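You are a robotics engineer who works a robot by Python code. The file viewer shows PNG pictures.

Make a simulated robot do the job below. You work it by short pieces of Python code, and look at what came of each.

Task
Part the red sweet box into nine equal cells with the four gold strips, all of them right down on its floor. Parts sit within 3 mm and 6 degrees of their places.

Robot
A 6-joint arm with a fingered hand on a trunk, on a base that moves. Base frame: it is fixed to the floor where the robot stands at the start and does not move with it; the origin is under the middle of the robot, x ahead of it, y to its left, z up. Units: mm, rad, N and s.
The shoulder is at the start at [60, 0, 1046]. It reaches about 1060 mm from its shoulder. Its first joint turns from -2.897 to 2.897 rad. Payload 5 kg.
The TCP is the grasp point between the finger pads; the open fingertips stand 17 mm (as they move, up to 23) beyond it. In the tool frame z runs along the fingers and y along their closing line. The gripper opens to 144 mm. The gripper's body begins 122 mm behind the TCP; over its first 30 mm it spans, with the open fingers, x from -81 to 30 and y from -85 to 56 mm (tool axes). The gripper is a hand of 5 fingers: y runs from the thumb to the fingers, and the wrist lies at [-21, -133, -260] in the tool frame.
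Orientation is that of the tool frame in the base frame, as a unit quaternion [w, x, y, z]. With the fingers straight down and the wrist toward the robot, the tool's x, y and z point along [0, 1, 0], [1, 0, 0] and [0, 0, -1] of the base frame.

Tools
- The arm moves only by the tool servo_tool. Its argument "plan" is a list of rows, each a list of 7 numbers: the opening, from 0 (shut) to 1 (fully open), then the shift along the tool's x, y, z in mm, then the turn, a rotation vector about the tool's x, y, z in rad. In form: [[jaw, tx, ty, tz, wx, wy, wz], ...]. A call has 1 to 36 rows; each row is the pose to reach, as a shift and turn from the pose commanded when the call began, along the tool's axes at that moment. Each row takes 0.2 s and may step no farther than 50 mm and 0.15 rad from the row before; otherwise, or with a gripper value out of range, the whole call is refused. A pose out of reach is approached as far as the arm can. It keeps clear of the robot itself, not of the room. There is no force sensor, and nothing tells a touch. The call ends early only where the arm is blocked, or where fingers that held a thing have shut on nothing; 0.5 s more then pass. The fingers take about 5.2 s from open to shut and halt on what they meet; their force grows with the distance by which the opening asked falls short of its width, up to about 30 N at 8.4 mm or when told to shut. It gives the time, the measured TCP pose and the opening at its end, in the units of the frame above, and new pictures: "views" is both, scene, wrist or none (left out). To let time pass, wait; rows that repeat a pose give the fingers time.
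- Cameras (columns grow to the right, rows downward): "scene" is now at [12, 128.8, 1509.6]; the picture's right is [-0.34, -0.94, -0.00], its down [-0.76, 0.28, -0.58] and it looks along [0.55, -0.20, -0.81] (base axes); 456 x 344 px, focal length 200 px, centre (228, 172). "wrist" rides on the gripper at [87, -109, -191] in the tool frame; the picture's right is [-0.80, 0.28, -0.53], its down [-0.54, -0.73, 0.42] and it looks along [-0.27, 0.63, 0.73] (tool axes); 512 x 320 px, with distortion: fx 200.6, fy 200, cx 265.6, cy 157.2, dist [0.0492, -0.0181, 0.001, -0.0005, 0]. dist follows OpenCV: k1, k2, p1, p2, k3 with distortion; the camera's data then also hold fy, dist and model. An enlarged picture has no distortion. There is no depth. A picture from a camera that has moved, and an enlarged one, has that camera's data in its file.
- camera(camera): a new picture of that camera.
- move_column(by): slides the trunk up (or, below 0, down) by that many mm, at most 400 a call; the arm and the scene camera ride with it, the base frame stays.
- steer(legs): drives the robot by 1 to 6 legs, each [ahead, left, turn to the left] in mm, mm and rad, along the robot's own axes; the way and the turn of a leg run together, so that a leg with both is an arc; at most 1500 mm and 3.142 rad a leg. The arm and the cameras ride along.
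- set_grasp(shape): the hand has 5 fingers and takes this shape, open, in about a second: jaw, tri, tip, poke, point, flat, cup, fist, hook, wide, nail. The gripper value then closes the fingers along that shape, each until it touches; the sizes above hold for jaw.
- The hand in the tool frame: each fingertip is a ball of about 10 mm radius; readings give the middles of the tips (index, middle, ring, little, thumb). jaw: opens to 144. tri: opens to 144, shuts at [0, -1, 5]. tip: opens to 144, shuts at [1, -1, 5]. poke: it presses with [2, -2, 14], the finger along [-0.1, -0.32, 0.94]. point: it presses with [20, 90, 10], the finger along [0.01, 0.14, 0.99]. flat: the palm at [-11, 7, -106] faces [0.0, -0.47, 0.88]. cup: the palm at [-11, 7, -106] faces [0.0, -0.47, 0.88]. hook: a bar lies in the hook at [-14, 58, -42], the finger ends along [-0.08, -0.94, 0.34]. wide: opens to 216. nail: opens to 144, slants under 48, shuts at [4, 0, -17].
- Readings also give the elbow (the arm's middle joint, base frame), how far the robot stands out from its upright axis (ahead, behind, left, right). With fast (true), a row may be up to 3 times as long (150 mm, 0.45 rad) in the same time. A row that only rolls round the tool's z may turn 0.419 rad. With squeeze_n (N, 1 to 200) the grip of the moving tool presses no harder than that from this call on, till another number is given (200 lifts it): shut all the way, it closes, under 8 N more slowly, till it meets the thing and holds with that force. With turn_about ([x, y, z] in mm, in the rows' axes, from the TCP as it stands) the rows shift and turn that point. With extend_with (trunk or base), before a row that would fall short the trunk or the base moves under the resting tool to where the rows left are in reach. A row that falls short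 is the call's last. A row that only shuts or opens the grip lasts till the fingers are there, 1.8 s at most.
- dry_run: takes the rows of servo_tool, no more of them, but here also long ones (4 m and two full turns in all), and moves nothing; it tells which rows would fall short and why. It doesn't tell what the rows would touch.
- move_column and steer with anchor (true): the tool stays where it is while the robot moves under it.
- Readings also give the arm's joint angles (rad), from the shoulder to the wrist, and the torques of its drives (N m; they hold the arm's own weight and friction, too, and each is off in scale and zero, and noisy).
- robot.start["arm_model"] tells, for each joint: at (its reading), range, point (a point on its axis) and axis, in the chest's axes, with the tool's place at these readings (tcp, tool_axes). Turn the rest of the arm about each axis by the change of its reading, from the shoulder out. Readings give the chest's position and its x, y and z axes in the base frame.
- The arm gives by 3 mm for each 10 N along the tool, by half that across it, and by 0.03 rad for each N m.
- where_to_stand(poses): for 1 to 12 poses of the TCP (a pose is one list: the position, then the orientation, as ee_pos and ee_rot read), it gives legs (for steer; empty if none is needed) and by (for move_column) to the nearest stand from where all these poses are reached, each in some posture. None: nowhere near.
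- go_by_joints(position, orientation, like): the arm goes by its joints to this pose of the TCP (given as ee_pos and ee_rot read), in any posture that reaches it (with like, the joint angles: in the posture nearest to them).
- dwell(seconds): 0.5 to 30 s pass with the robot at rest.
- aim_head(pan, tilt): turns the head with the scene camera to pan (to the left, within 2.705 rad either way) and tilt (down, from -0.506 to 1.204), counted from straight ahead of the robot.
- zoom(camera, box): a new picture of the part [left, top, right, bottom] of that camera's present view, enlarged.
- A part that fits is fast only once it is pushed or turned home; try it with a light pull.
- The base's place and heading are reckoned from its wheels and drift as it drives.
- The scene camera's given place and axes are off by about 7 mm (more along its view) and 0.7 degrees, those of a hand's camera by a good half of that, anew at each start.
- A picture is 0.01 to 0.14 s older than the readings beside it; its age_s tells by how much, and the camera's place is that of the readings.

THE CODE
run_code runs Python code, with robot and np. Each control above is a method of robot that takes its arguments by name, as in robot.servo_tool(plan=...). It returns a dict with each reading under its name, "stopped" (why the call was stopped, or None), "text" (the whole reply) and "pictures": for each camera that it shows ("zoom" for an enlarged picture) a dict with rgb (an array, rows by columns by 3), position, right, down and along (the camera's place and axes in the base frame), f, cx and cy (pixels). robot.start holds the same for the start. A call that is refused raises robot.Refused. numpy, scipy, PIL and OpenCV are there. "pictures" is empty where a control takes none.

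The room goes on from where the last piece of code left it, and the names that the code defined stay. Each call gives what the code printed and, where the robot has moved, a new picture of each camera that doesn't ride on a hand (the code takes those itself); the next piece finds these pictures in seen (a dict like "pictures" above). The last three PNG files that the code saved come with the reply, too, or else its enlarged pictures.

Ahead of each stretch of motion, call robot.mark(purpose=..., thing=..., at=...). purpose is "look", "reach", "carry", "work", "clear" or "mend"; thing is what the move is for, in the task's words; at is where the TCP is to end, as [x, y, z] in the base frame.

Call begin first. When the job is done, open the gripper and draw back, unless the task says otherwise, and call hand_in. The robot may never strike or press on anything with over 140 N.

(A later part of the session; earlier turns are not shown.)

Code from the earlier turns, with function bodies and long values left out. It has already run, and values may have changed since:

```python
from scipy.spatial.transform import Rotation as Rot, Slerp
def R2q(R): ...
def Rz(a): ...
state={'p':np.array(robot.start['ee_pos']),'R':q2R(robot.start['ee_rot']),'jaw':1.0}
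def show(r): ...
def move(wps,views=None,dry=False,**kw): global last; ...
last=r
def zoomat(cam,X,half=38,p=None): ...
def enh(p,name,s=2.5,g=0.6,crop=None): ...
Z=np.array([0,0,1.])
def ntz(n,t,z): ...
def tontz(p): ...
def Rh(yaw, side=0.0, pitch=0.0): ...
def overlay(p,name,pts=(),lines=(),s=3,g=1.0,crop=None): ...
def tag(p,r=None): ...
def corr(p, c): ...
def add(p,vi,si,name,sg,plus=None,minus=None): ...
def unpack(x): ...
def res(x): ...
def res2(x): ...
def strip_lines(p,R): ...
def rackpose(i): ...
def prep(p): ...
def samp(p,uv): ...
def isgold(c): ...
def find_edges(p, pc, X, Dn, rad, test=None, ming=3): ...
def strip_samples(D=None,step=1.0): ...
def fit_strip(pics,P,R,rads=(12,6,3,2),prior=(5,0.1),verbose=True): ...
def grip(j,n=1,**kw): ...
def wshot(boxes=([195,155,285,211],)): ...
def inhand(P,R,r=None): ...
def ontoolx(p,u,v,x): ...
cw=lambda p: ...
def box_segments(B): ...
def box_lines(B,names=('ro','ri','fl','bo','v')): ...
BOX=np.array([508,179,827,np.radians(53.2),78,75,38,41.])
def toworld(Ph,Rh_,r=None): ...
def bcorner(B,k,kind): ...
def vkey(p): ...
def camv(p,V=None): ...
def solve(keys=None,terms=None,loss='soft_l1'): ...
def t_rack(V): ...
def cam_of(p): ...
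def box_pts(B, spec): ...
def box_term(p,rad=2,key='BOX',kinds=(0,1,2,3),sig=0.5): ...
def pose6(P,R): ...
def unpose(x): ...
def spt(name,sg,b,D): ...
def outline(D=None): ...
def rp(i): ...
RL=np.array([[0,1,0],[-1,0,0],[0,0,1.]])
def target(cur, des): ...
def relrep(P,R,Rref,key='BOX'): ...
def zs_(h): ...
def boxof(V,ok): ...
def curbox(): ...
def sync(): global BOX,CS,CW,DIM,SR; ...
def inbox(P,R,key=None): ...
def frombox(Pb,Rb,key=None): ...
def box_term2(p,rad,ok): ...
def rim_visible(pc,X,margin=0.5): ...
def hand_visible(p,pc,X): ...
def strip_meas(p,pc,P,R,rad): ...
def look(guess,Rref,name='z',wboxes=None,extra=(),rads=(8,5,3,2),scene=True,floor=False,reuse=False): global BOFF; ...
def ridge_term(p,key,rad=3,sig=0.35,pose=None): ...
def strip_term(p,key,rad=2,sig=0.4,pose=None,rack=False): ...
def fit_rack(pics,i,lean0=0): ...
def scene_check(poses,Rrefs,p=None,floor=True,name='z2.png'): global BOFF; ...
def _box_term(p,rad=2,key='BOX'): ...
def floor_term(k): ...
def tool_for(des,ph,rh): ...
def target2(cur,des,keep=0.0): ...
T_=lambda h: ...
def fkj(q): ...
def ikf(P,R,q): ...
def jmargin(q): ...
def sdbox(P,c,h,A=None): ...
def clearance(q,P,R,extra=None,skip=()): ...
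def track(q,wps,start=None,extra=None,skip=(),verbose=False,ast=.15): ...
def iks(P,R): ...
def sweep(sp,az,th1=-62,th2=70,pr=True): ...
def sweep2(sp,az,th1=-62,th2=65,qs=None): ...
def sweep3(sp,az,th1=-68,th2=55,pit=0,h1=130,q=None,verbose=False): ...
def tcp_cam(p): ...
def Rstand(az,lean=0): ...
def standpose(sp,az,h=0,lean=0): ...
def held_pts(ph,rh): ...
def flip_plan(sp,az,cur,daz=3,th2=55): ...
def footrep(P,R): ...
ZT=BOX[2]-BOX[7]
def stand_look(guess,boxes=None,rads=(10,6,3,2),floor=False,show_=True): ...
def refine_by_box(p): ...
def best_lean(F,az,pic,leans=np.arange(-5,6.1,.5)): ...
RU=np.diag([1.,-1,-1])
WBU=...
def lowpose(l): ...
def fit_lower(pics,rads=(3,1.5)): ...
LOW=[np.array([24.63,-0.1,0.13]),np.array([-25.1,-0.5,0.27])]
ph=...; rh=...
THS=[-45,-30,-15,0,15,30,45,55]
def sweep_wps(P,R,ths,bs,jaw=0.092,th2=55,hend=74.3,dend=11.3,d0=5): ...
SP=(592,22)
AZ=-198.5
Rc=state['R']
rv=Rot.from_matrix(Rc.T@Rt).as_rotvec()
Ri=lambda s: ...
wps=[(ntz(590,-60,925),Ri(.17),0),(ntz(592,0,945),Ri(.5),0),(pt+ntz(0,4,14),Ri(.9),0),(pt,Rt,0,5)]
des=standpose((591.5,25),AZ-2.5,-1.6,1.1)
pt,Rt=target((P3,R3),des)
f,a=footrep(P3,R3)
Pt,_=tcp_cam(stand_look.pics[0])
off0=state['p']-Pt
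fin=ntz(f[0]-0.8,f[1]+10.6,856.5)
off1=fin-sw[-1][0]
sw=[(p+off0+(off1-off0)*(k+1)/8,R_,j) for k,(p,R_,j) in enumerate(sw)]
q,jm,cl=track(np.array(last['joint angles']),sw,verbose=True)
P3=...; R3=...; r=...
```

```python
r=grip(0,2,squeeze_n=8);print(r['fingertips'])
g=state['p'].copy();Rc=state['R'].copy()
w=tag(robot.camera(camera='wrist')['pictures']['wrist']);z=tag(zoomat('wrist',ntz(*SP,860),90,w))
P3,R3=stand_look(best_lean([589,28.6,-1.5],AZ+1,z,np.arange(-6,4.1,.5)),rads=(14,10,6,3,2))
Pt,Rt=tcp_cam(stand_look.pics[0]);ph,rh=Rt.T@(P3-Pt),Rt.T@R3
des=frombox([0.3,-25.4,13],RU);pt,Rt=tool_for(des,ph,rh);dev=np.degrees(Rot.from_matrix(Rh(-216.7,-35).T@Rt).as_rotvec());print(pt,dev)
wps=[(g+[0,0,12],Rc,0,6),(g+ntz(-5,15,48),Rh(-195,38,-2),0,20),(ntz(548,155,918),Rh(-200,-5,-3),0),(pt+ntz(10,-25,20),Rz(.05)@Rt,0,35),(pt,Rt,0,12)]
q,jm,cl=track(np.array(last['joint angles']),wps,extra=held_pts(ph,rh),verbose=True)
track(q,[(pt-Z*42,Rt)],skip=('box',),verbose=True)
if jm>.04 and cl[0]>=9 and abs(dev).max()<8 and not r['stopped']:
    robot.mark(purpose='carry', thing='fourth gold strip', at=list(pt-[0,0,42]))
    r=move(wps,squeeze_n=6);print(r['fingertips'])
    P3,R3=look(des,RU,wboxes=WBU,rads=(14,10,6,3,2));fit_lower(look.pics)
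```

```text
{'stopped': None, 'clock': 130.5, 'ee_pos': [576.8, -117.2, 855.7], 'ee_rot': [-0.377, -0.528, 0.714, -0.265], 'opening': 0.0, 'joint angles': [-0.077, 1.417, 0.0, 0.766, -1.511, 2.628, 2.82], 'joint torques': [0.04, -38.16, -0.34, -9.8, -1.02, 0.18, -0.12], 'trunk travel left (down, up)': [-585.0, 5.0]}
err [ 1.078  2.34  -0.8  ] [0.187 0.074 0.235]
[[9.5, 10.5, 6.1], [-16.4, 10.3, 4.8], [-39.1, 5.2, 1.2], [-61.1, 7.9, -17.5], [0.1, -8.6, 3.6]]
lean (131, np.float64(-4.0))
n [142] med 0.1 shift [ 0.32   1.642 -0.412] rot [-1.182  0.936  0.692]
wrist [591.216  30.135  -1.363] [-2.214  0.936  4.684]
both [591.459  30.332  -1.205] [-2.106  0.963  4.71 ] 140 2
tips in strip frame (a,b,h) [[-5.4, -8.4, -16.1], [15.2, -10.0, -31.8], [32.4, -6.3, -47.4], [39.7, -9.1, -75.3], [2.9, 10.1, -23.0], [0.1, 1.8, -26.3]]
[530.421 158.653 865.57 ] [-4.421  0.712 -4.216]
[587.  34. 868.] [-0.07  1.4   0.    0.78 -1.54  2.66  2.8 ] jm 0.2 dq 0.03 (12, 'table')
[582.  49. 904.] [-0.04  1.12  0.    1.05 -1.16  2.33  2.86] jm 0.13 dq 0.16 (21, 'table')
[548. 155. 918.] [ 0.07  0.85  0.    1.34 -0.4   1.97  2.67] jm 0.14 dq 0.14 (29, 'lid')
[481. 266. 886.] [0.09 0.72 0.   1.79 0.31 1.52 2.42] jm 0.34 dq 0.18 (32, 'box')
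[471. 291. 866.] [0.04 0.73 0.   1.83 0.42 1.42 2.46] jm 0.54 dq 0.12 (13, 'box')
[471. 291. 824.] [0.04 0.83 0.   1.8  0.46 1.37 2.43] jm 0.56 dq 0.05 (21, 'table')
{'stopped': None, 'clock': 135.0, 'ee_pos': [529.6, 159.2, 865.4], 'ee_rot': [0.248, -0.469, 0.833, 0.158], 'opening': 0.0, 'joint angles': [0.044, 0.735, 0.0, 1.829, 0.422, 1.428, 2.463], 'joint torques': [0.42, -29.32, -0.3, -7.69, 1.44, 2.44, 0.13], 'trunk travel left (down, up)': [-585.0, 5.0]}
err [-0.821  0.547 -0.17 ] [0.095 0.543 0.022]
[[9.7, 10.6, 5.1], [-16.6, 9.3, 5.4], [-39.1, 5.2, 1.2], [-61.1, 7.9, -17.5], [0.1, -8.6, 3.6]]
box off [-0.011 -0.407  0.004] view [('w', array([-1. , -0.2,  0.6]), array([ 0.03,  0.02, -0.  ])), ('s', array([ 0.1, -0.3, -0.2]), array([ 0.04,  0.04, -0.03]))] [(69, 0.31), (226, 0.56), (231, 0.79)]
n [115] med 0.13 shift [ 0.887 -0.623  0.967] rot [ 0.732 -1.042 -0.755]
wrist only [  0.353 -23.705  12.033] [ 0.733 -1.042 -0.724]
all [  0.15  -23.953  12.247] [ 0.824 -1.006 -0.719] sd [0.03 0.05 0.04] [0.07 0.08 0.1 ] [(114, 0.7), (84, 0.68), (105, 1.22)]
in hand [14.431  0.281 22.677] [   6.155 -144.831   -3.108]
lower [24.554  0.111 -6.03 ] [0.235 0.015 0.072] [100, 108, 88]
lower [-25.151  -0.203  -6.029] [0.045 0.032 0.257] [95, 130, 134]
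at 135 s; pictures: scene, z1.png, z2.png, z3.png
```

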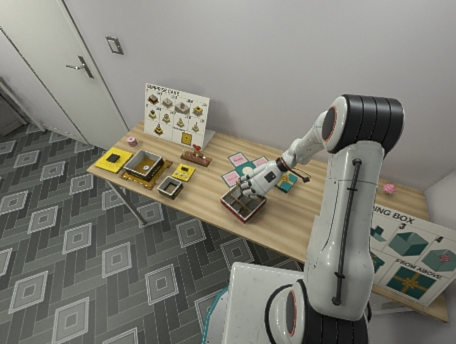

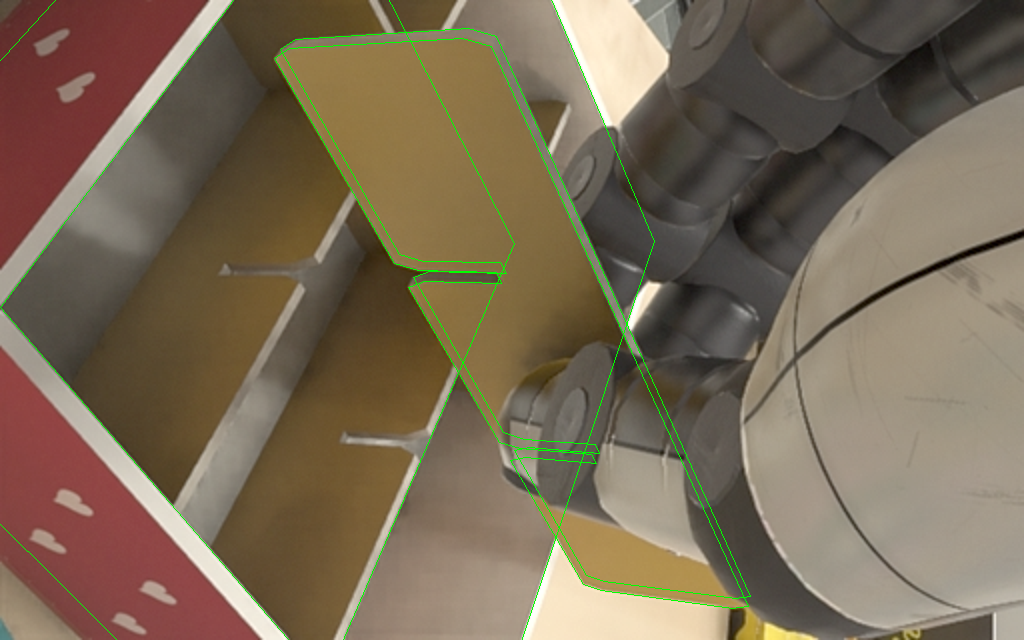

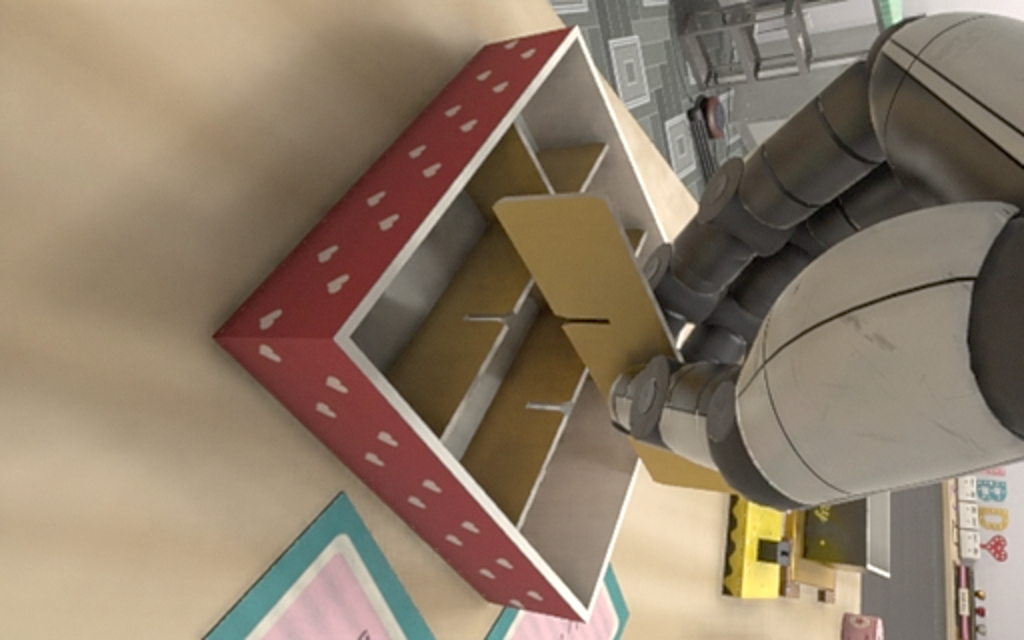

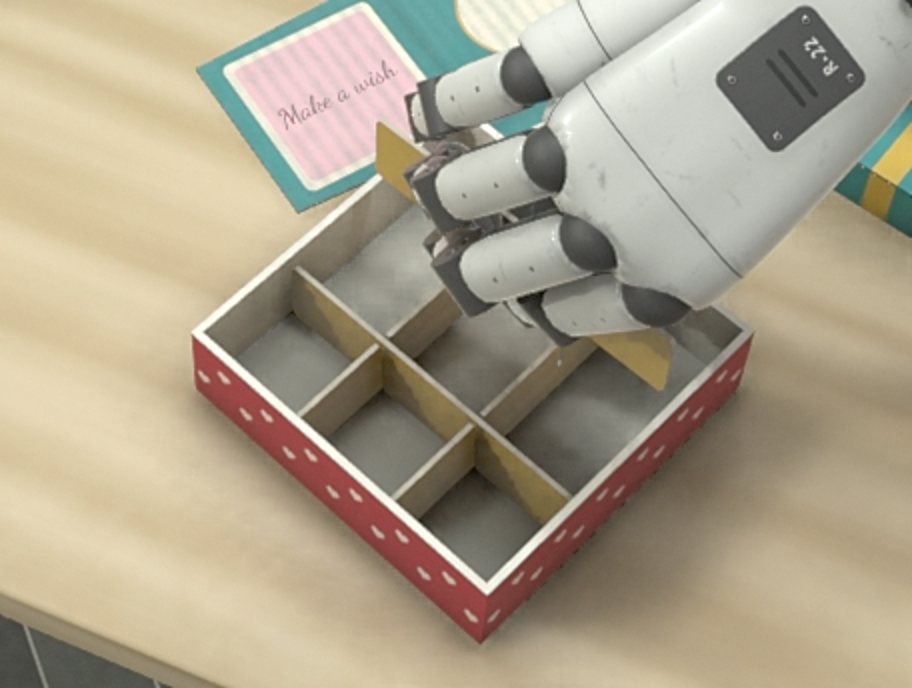

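```python
des=frombox([0.0,-25.0,2.5],RU);pt,Rt=target((P3,R3),des)
r=move([(pt+[0,0,4],Rt,0,3),(pt,Rt,0,2)])
P3,R3=look(des,RU,wboxes=WBU);fit_lower(look.pics)
pp,aa=relrep(P3,R3,RU)
if abs(pp[0])<1.2 and abs(aa).max()<.9:
    bx=Rz(BOX[3])[:,0];by=Rz(BOX[3])[:,1];p0=state['p'].copy();Rc=state['R'].copy()
    d=bx*(0.05-pp[0])+by*(-25-pp[1])
    r=move([(p0+d-Z*1.5,Rc,0,1),(p0+d-Z*(pp[2]+4.6),Rc,0,1.5)])
    P3,R3=look(frombox([0,-25,-4.6],RU),RU,wboxes=WBU);fit_lower(look.pics)
```

```text
{'stopped': None, 'clock': 136.0, 'ee_pos': [529.8, 158.7, 855.3], 'ee_rot': [0.263, -0.466, 0.831, 0.152], 'opening': 0.0, 'joint angles': [0.049, 0.745, 0.0, 1.85, 0.464, 1.382, 2.429], 'joint torques': [-0.05, -29.74, -0.22, -7.24, 1.48, 2.32, 0.12], 'trunk travel left (down, up)': [-585.0, 5.0]}
err [-0.755  0.953 -0.536] [0.133 0.046 0.125]
box off [-0.744 -0.583  0.003] view [('s', array([ 0.4,  0.1, -0.4]), array([ 0.02,  0.02, -0.01])), ('w', array([ 0.3,  0.2, -0. ]), array([-0.05,  0.15, -0.02]))] [(59, 0.43), (208, 0.4), (225, 0.39)]
n [115] med 0.11 shift [-0.399 -0.301  1.488] rot [-0.384  0.176 -0.212]
wrist only [  0.182 -25.183   1.012] [-0.384  0.176 -0.219]
all [  0.112 -25.267   1.121] [-0.248  0.199 -0.19 ] sd [0.03 0.05 0.04] [0.08 0.05 0.09] [(114, 0.47), (84, 0.53), (95, 1.01)]
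in hand [15.8    0.563 22.971] [   6.098 -144.719   -2.9  ]
lower [24.547  0.08  -6.014] [0.423 0.001 0.022] [106, 111, 90]
lower [-25.161  -0.168  -6.007] [0.134 0.024 0.204] [83, 123, 97]
{'stopped': None, 'clock': 137.4, 'ee_pos': [530.0, 158.0, 848.9], 'ee_rot': [0.263, -0.466, 0.831, 0.151], 'opening': 0.0, 'joint angles': [0.051, 0.756, 0.0, 1.847, 0.468, 1.377, 2.424], 'joint torques': [0.32, -29.34, -0.29, -7.32, 1.44, 2.31, 0.12], 'trunk travel left (down, up)': [-585.0, 5.0]}
err [-0.303  0.144 -1.215] [ 0.038 -0.007  0.095]
box off [-0.714 -0.867  0.004] view [('s', array([0.7, 0. , 0.2]), array([0.02, 0.02, 0.01])), ('w', array([-0.2,  0. ,  0.4]), array([0.03, 0.08, 0.03]))] [(54, 0.34), (196, 0.51), (227, 0.75)]
n [110] med 0.09 shift [-0.391  0.886 -0.999] rot [-0.376  0.261 -0.185]
wrist only [ -0.184 -25.693  -3.601] [-0.376  0.261 -0.18 ]
all [ -0.343 -25.814  -3.508] [-0.317  0.236 -0.216] sd [0.03 0.06 0.04] [0.08 0.05 0.09] [(110, 0.46), (77, 0.45), (95, 0.9)]
in hand [14.944  0.477 21.404] [   6.034 -144.806   -2.842]
lower [24.54   0.068 -5.987] [0.624 0.001 0.028] [102, 105, 88]
lower [-25.145  -0.174  -5.987] [0.261 0.009 0.173] [78, 97, 91]
at 137 s; pictures: scene, z1.png, z2.png, z3.png
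```

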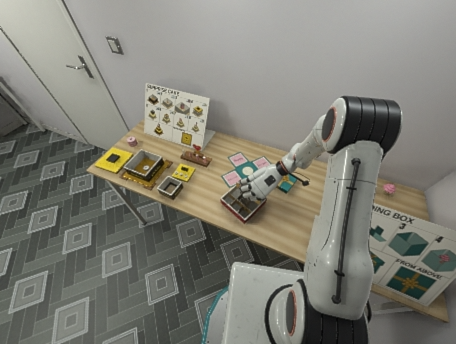

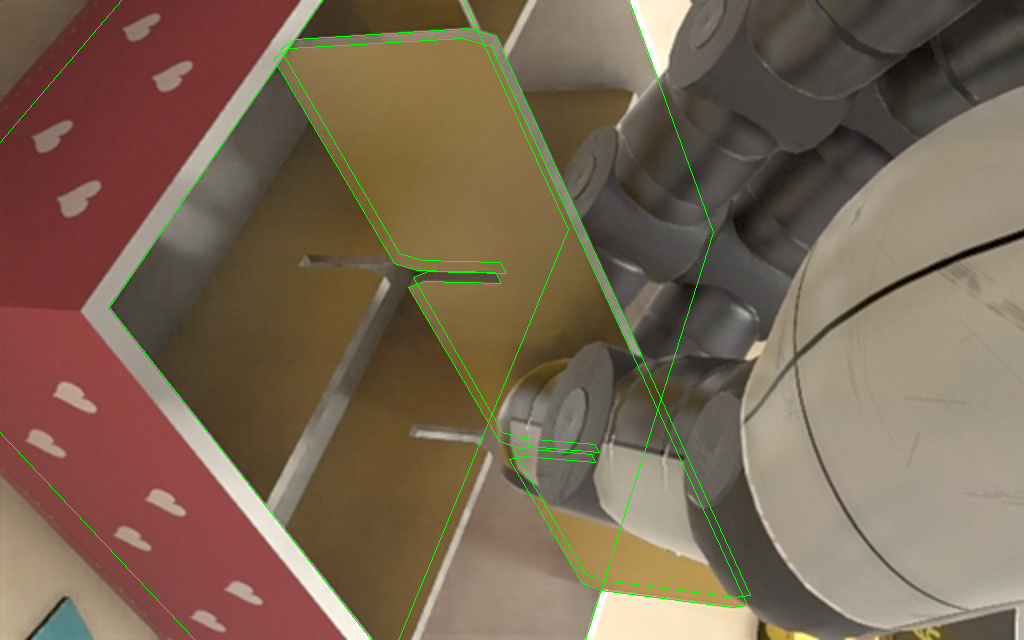

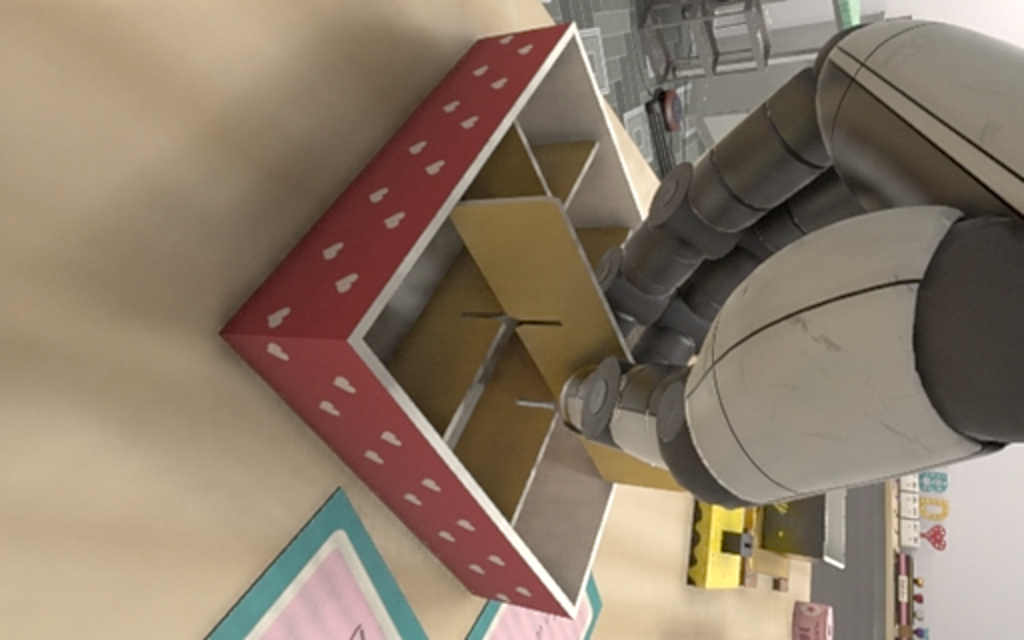

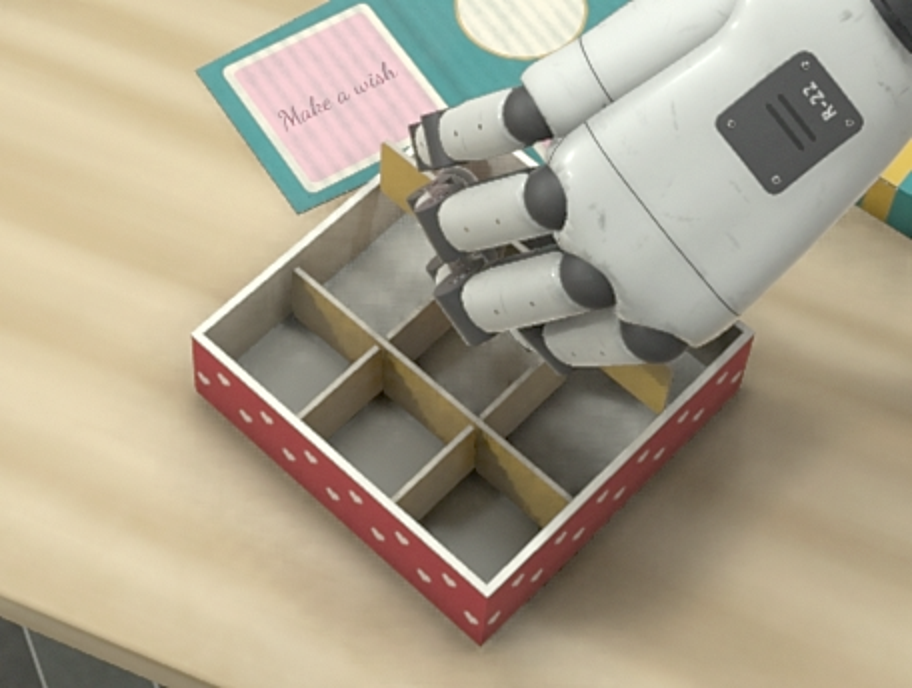

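```python
p0=state['p'].copy();d=bx*0.2+by*0.7
r=move([(p0+d-Z*2,Rc,0,1),(p0+d-Z*25,Rc,0,1.5)]);print(r['fingertips'])
P3,R3=look((P3+d-Z*25,R3),RU,wboxes=WBU,rads=(4,2))
```

```text
{'stopped': None, 'clock': 141.6, 'ee_pos': [529.1, 159.6, 825.0], 'ee_rot': [0.263, -0.466, 0.831, 0.151], 'opening': 0.0, 'joint angles': [0.049, 0.813, 0.0, 1.829, 0.494, 1.344, 2.403], 'joint torques': [-0.38, -29.22, -0.29, -6.92, 1.36, 2.27, 0.2], 'trunk travel left (down, up)': [-585.0, 5.0]}
err [-0.76   1.167 -0.115] [ 0.038 -0.007  0.095]
[[8.3, 9.8, 4.7], [-16.6, 9.3, 5.4], [-39.1, 5.2, 1.2], [-61.1, 7.9, -17.5], [0.1, -8.6, 3.6]]
box off [-0.749 -1.352  0.003] view [('s', array([ 1. ,  0.1, -0.2]), array([ 0.02,  0.03, -0.02])), ('w', array([-0.7,  0.1,  0.7]), array([-0.07,  0.16, -0.01]))] [(47, 1.25), (185, 0.83), (243, 0.6)]
n [44] med 0.05 shift [ 0.913 -0.888  0.74 ] rot [-0.569  0.025 -0.202]
wrist only [  1.184 -23.966 -29.249] [-0.886  0.262 -0.425]
all [ -0.011 -24.823 -28.416] [-0.352  0.096 -0.64 ] sd [0.07 0.1  0.05] [0.11 0.07 0.14] [(43, 0.4), (46, 1.04), (44, 0.86)]
in hand [16.27  -0.394 21.694] [   5.495 -144.681   -2.711]
at 142 s; pictures: scene, z1.png, z2.png, z3.png
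```

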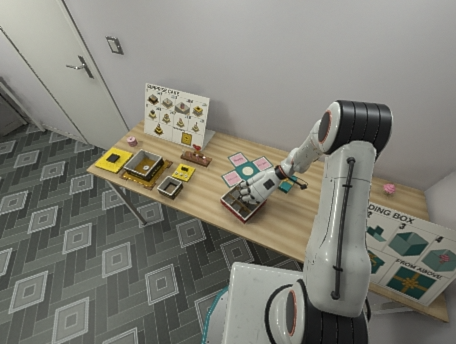

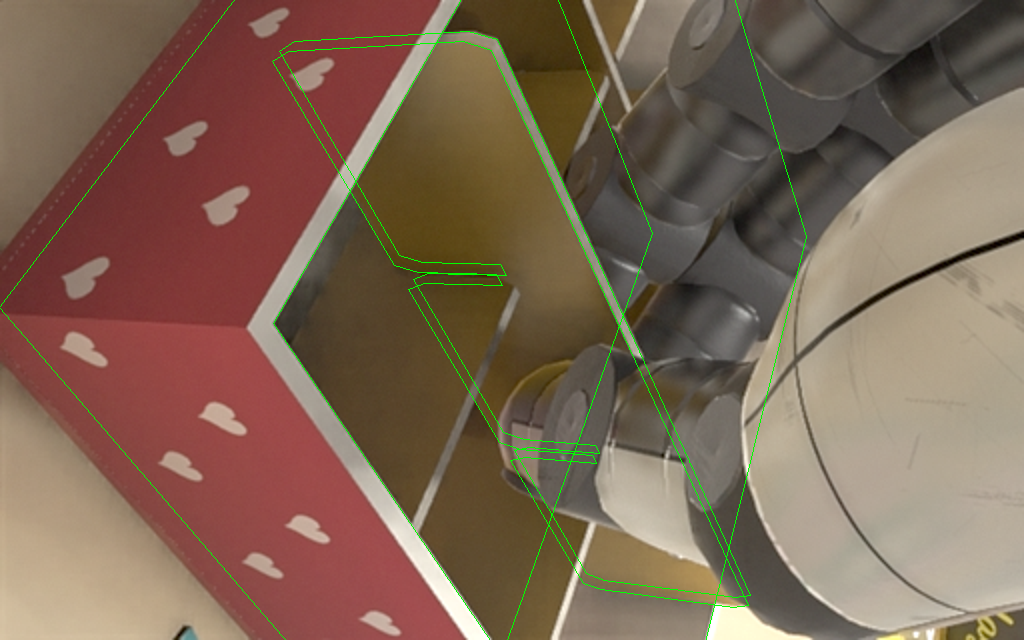

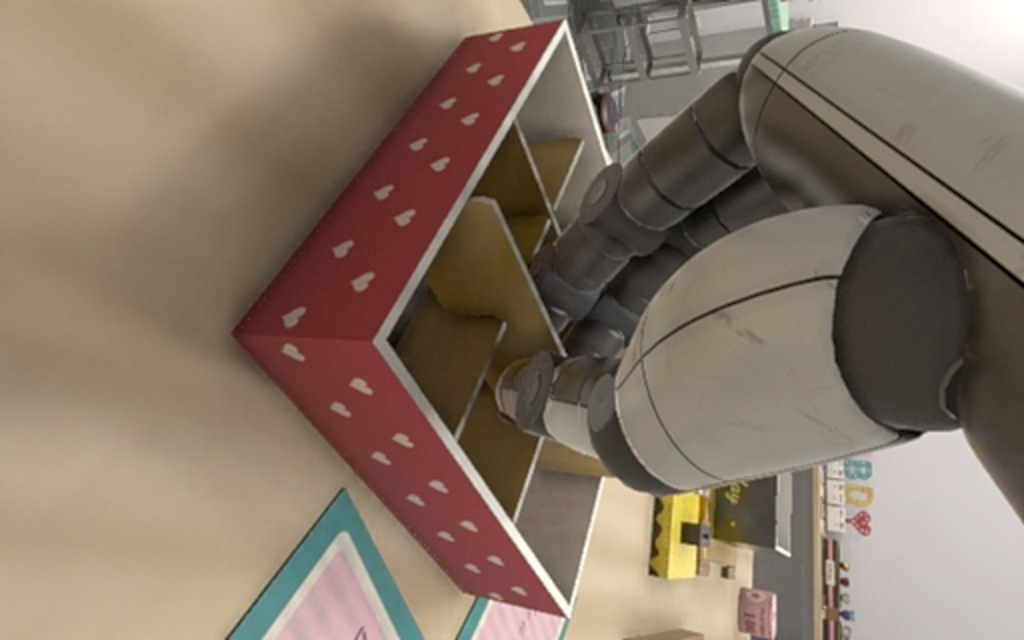

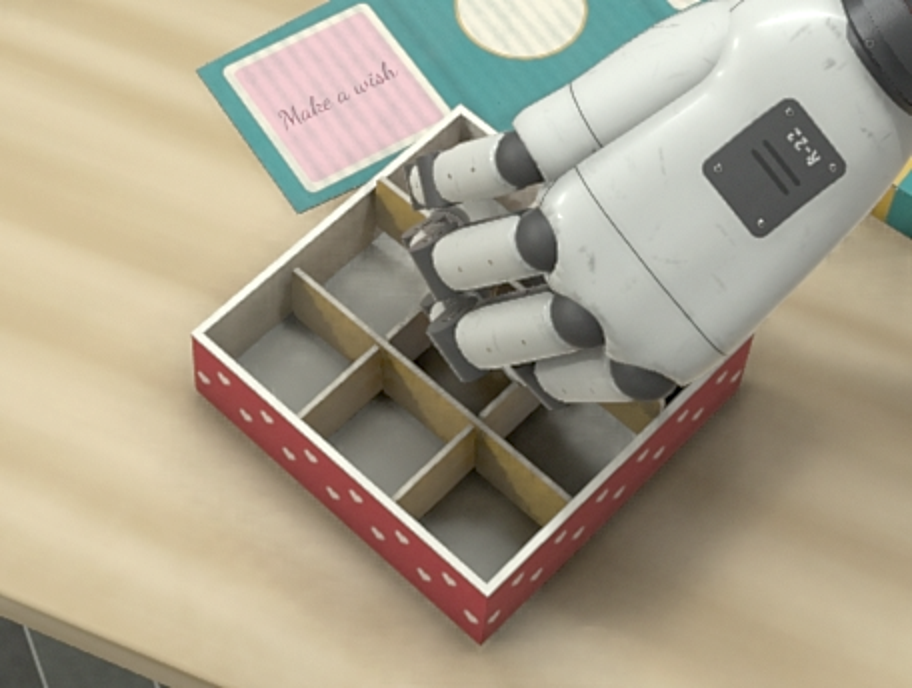

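```python
robot.mark(purpose='clear', thing='fourth gold strip', at=[float(v) for v in state['p']+np.array([0,0,60.])])
grip(0.092)
U2=frombox([0,-25,-BOX[6]],RU)
r=look(None,RU,wboxes=WBU,extra=[U2])
print(state)
```

```text
{'stopped': None, 'clock': 142.8, 'ee_pos': [529.1, 159.7, 825.0], 'ee_rot': [0.263, -0.466, 0.831, 0.151], 'opening': 10.4, 'joint angles': [0.049, 0.813, 0.0, 1.831, 0.496, 1.342, 2.403], 'joint torques': [0.01, -29.13, -0.28, -7.19, 1.24, 2.36, 0.18], 'trunk travel left (down, up)': [-585.0, 5.0]}
err [-0.76   1.267 -0.115] [ 0.038 -0.007  0.095]
box off [-0.774 -1.545  0.003] view [('s', array([ 1. ,  0.1, -0.3]), array([ 0.01,  0.04, -0.03])), ('w', array([-0.8,  0.1,  0.7]), array([-0.07,  0.15,  0.  ]))] [(48, 1.07), (190, 0.79), (243, 0.6)]
{'p': array([529.86 , 158.433, 825.115]), 'R': array([[-0.428, -0.853,  0.297],
       [-0.695,  0.521,  0.495],
       [-0.578,  0.006, -0.816]]), 'jaw': 0.092}
at 143 s; pictures: scene, z1.png, z2.png, z3.png
```

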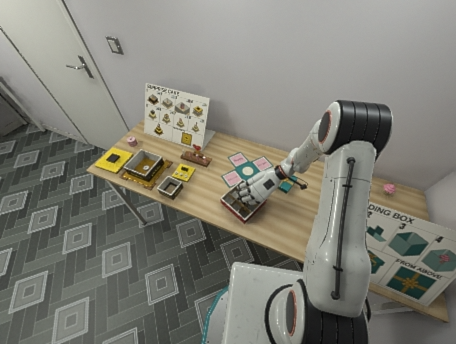

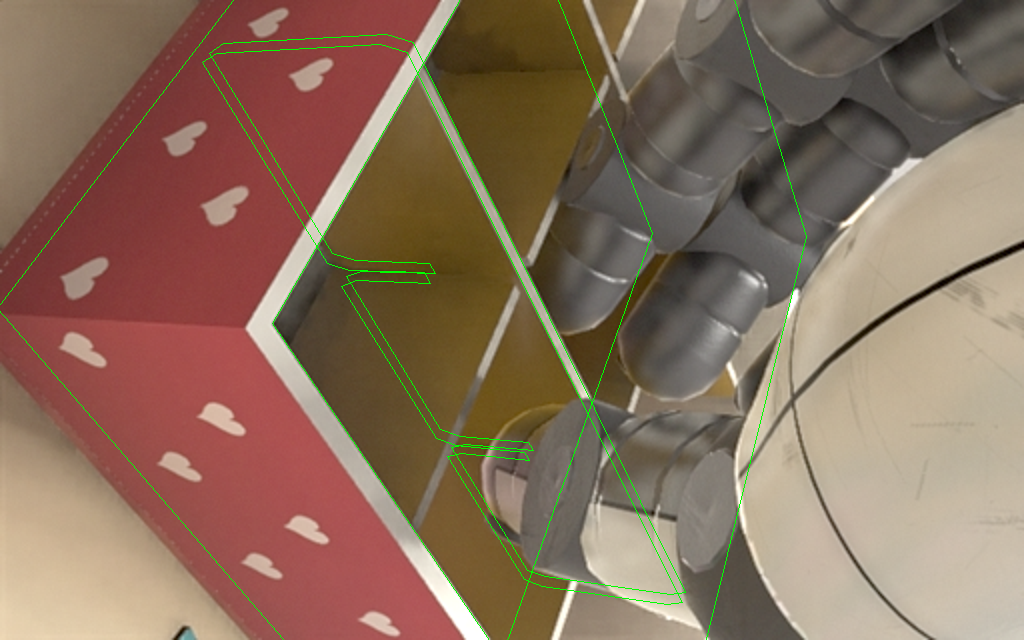

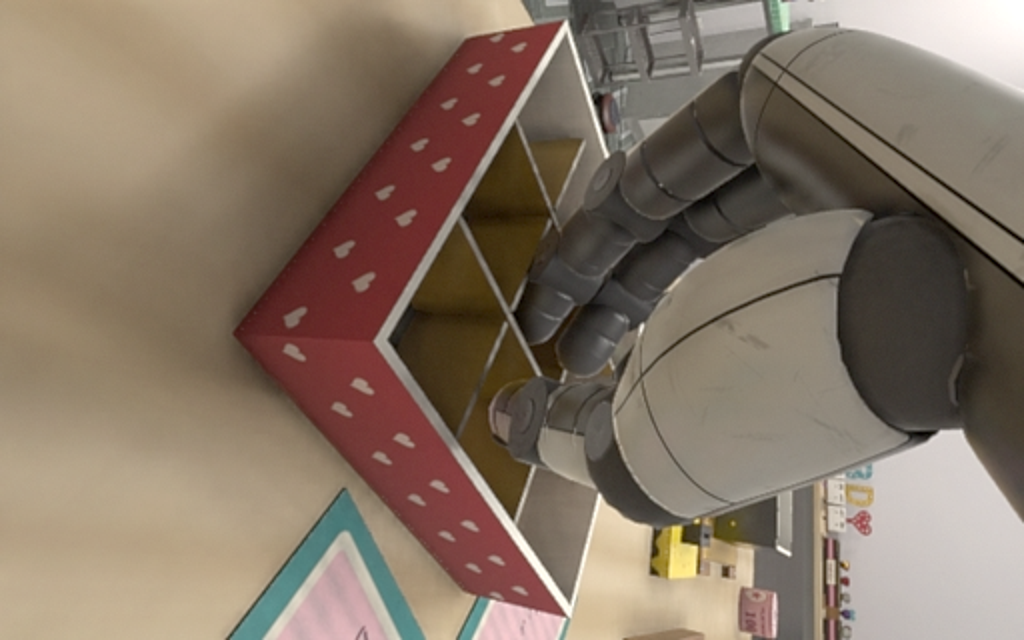

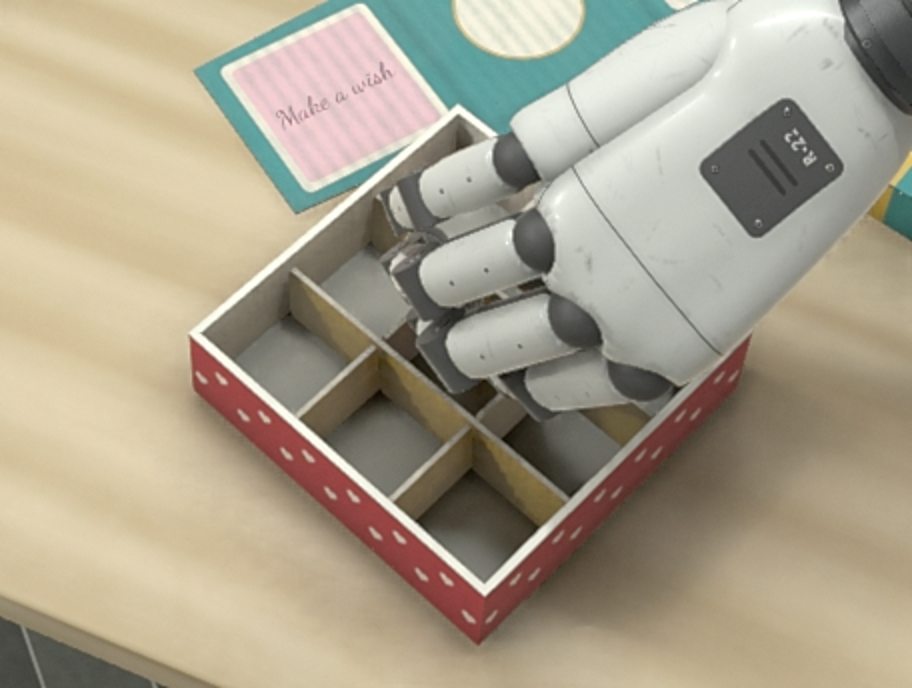

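```python
p0=state['p'].copy();Rc=state['R'].copy()
print(tontz(p0), ntz(560,110,950), ntz(600,60,960))
wps=[(p0+[0,0,22],Rc,0.092,8),(p0+[0,0,55],Rc,0.092,18),(ntz(590,70,960),Rh(-203,-10,-3),1.0,10)]
try:
    print(track(np.array(last['joint angles']),wps,verbose=True))
except Exception as e: print('track',e)
d=move(wps,dry=True)
print(d['text'] if isinstance(d,dict) else d)
Re=Rh(-203,-10,-3); pe=ntz(590,70,960)
import itertools
for c in itertools.product([-82,34],[-94,103],[-184,16]):
    print(c, np.round(tontz(pe+Re@np.array(c))))
print('wrist',np.round(tontz(pe+Re@np.array([-21,-133,-260]))),'cam',np.round(tontz(pe+Re@np.array([87,-109,-191]))))
print('now wrist',np.round(tontz(p0+Rc@np.array([-21,-133,-260]))),'cam',np.round(tontz(p0+Rc@np.array([87,-109,-191]))))
print(last.keys())
```

```text
[470.451 290.738 825.115] [569.342 -39.37  950.   ] [594.967 -98.05  960.   ]
[470. 291. 847.] [0.05 0.76 0.   1.84 0.47 1.37 2.42] jm 0.58 dq 0.05 (1, 'box')
[470. 291. 880.] [0.05 0.69 0.   1.86 0.44 1.41 2.45] jm 0.55 dq 0.07 (34, 'box')
[590.  70. 960.] [ 0.25  0.87  0.    1.2  -0.52  2.18  2.44] jm 0.45 dq 0.15 (46, 'box')
(array([ 0.249,  0.866,  0.   ,  1.205, -0.521,  2.177,  2.436]), np.float64(0.44743221284043644), (1, 'box'))
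32 every row is in reach
fingertips at the last pose, as now bent (base frame): [[570.0, -86.0, 953.0], [579.0, -63.0, 957.0], [588.0, -43.0, 966.0], [593.0, -25.0, 987.0], [604.0, -91.0, 953.0]]
every row is in reach
fingertips at the last pose, as now bent (base frame): [[570.0, -86.0, 953.0], [579.0, -63.0, 957.0], [588.0, -43.0, 966.0], [593.0, -25.0, 987.0], [604.0, -91.0, 953.0]]
(-82, -94, -184) [ 700.  104. 1150.]
(-82, -94, 16) [694. 140. 954.]
(-82, 103, -184) [ 505.  131. 1161.]
(-82, 103, 16) [500. 167. 964.]
(34, -94, -184) [ 683.   -9. 1130.]
(34, -94, 16) [678.  27. 933.]
(34, 103, -184) [ 488.   18. 1140.]
(34, 103, 16) [483.  54. 944.]
wrist [ 732.   26. 1212.] cam [ 690.  -64. 1127.]
now wrist [ 562.  125. 1049.] cam [525.  86. 930.]
dict_keys(['stopped', 'text', 'clock', 'ee_pos', 'ee_rot', 'opening', 'shape', 'fingertips', 'joint angles', 'joint torques', 'elbow', "joints allow a turn about the tool's z of", 'trunk travel left (down, up)', 'robot x, y, heading', 'stands out', 'chest position', 'chest axes', 'head pan, tilt', 'pictures'])
at 143 s; pictures: scene
```

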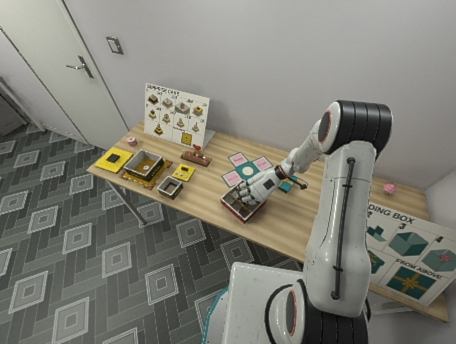

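```python
pe=ntz(520,190,970)
wps=[(p0+[0,0,22],Rc,0.092,8),(p0+[0,0,55],Rc,0.092,14),(pe,Rc,1.0,7)]
print(track(np.array(last['joint angles']),wps,verbose=True))
d=move(wps,dry=True)
for c in itertools.product([-82,34],[-94,103],[-184,16]):
    print(c, np.round(tontz(pe+Rc@np.array(c))))
print('wrist',np.round(tontz(pe+Rc@np.array([-21,-133,-260]))),'cam',np.round(tontz(pe+Rc@np.array([87,-109,-191]))))
print(pe, last['elbow'])
```

```text
[470. 291. 847.] [0.05 0.76 0.   1.84 0.47 1.37 2.42] jm 0.58 dq 0.05 (1, 'box')
[470. 291. 880.] [0.05 0.69 0.   1.86 0.44 1.41 2.45] jm 0.55 dq 0.07 (34, 'box')
[520. 190. 970.] [0.25 0.59 0.   1.74 0.14 1.74 2.38] jm 0.56 dq 0.09 (56, 'box')
(array([0.248, 0.588, 0.   , 1.742, 0.142, 1.737, 2.384]), np.float64(0.5504056337956857), (1, 'box'))
27 every row is in reach
fingertips at the last pose, as now bent (base frame): [[536.0, 54.0, 959.0], [546.0, 72.0, 974.0], [554.0, 86.0, 991.0], [556.0, 94.0, 1018.0], [568.0, 43.0, 965.0]]
(-82, -94, -184) [ 600.  125. 1167.]
(-82, -94, 16) [ 632.  237. 1004.]
(-82, 103, -184) [ 411.  181. 1168.]
(-82, 103, 16) [ 443.  292. 1005.]
(34, -94, -184) [ 573.   35. 1100.]
(34, -94, 16) [605. 146. 937.]
(34, 103, -184) [ 384.   90. 1101.]
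(34, 103, 16) [416. 201. 938.]
wrist [ 611.   25. 1194.] cam [ 574.  -15. 1075.]
[551.515  48.278 970.   ] [341.8, -15.1, 1388.5]
at 143 s; pictures: scene
```

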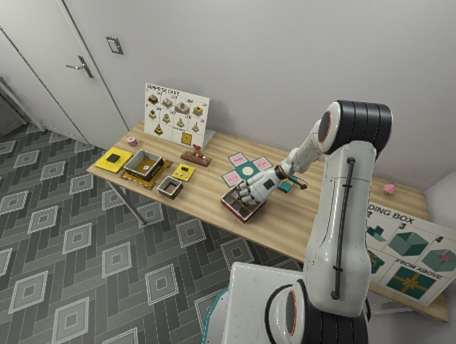

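```python
robot.mark(purpose='clear', thing='fourth gold strip', at=[float(v) for v in pe])
r=move(wps,views='both')
res=scene_check([lowpose(LOW[0]),lowpose(LOW[1]),frombox([0,25,-BOX[6]],RU),U2],[RL,RL,RU,RU])
```

```text
{'stopped': None, 'clock': 148.8, 'ee_pos': [551.1, 49.8, 968.7], 'ee_rot': [0.263, -0.465, 0.831, 0.152], 'opening': 137.3, 'joint angles': [0.246, 0.586, 0.0, 1.745, 0.145, 1.735, 2.384], 'joint torques': [-0.08, -27.88, -0.32, -9.92, 1.73, 2.35, 0.25], 'trunk travel left (down, up)': [-585.0, 5.0]}
err [-0.415  1.522 -1.3  ] [0.164 0.063 0.03 ]
box [-0.731 -0.864  0.003] [ 0.63   0.092 -0.109  0.     0.     0.   ]
0 [24.858 -1.707 -5.98 ] [-0.238  0.001  0.306] 222 0.26
1 [-25.095  -1.972  -5.979] [0.036 0.001 0.264] 215 0.26
2 [ -0.863  24.694 -41.891] [-1.204  0.001 -0.134] 202 0.22
3 [  0.797 -24.074 -41.891] [ 0.708 -0.002 -0.382] 208 0.2
at 149 s; pictures: scene, z2.png
```

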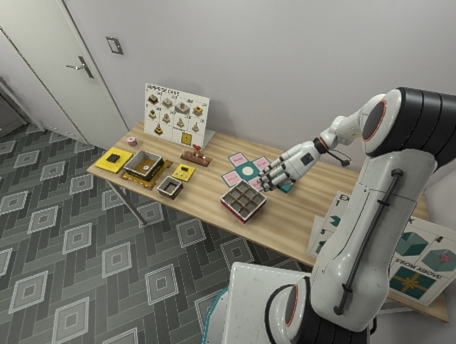

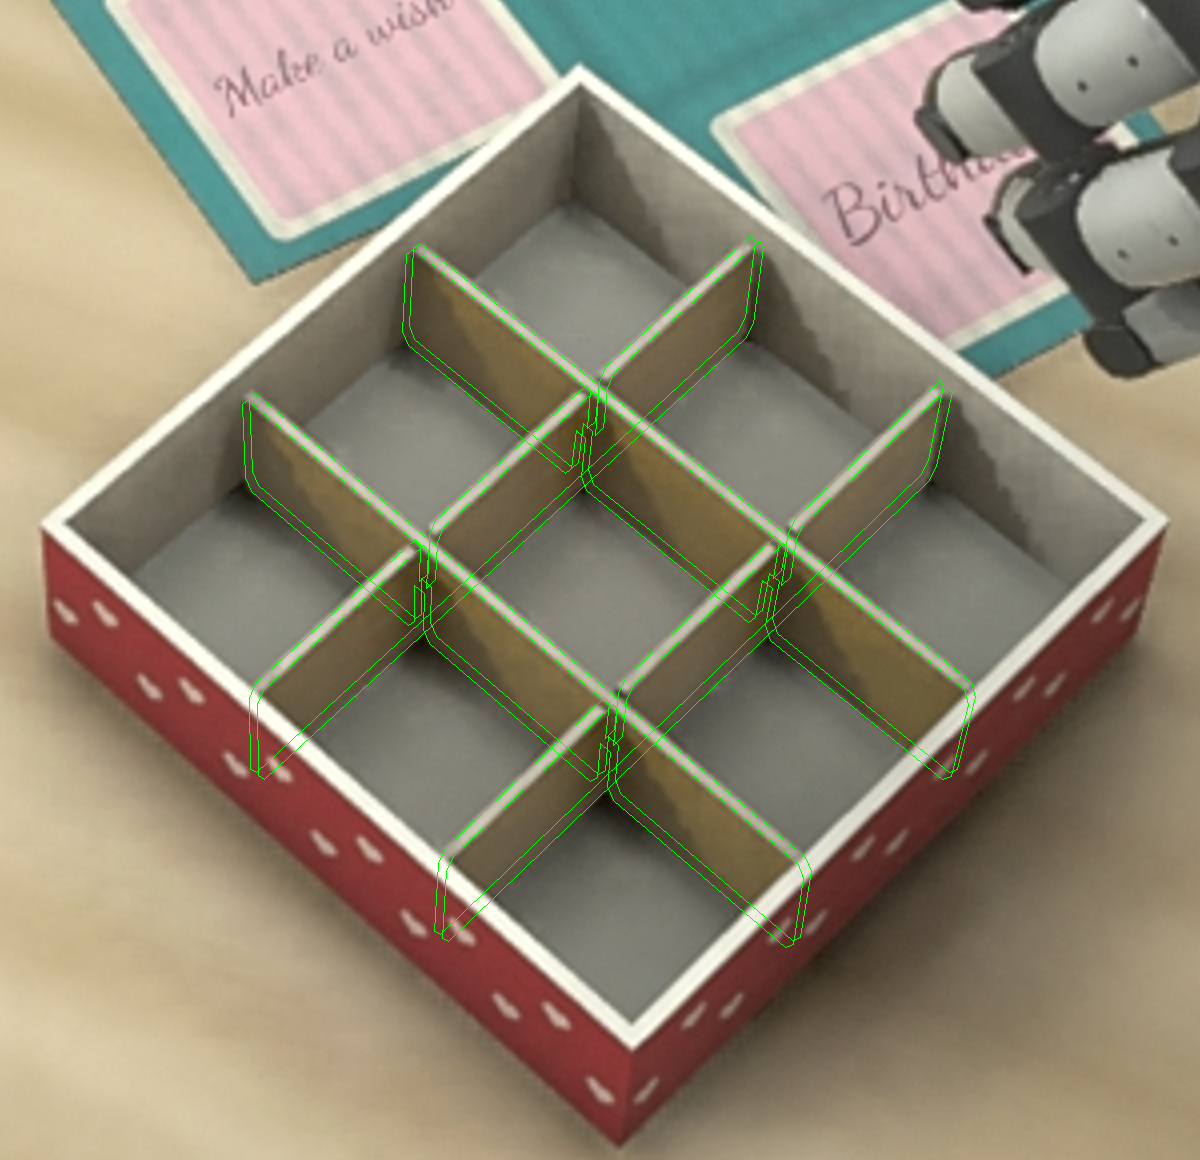

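```python
from PIL import Image
pw=zoomat('wrist',BOX[:3]-[0,0,10],62)
Image.fromarray(pw['rgb']).resize((pw['rgb'].shape[1]*3,pw['rgb'].shape[0]*3),Image.LANCZOS).save('z1.png')
overlay(camv(pw),'z2.png',[],sum([strip_lines(*o) for o in res],[]),g=.8,s=3)
ps=robot.zoom(camera='scene',box=[80,60,456,330])['pictures']['zoom']
Image.fromarray(ps['rgb']).resize((ps['rgb'].shape[1]*3,ps['rgb'].shape[0]*3),Image.LANCZOS).save('z3.png')
```

```text
at 152 s; pictures: z1.png, z2.png, z3.png
```

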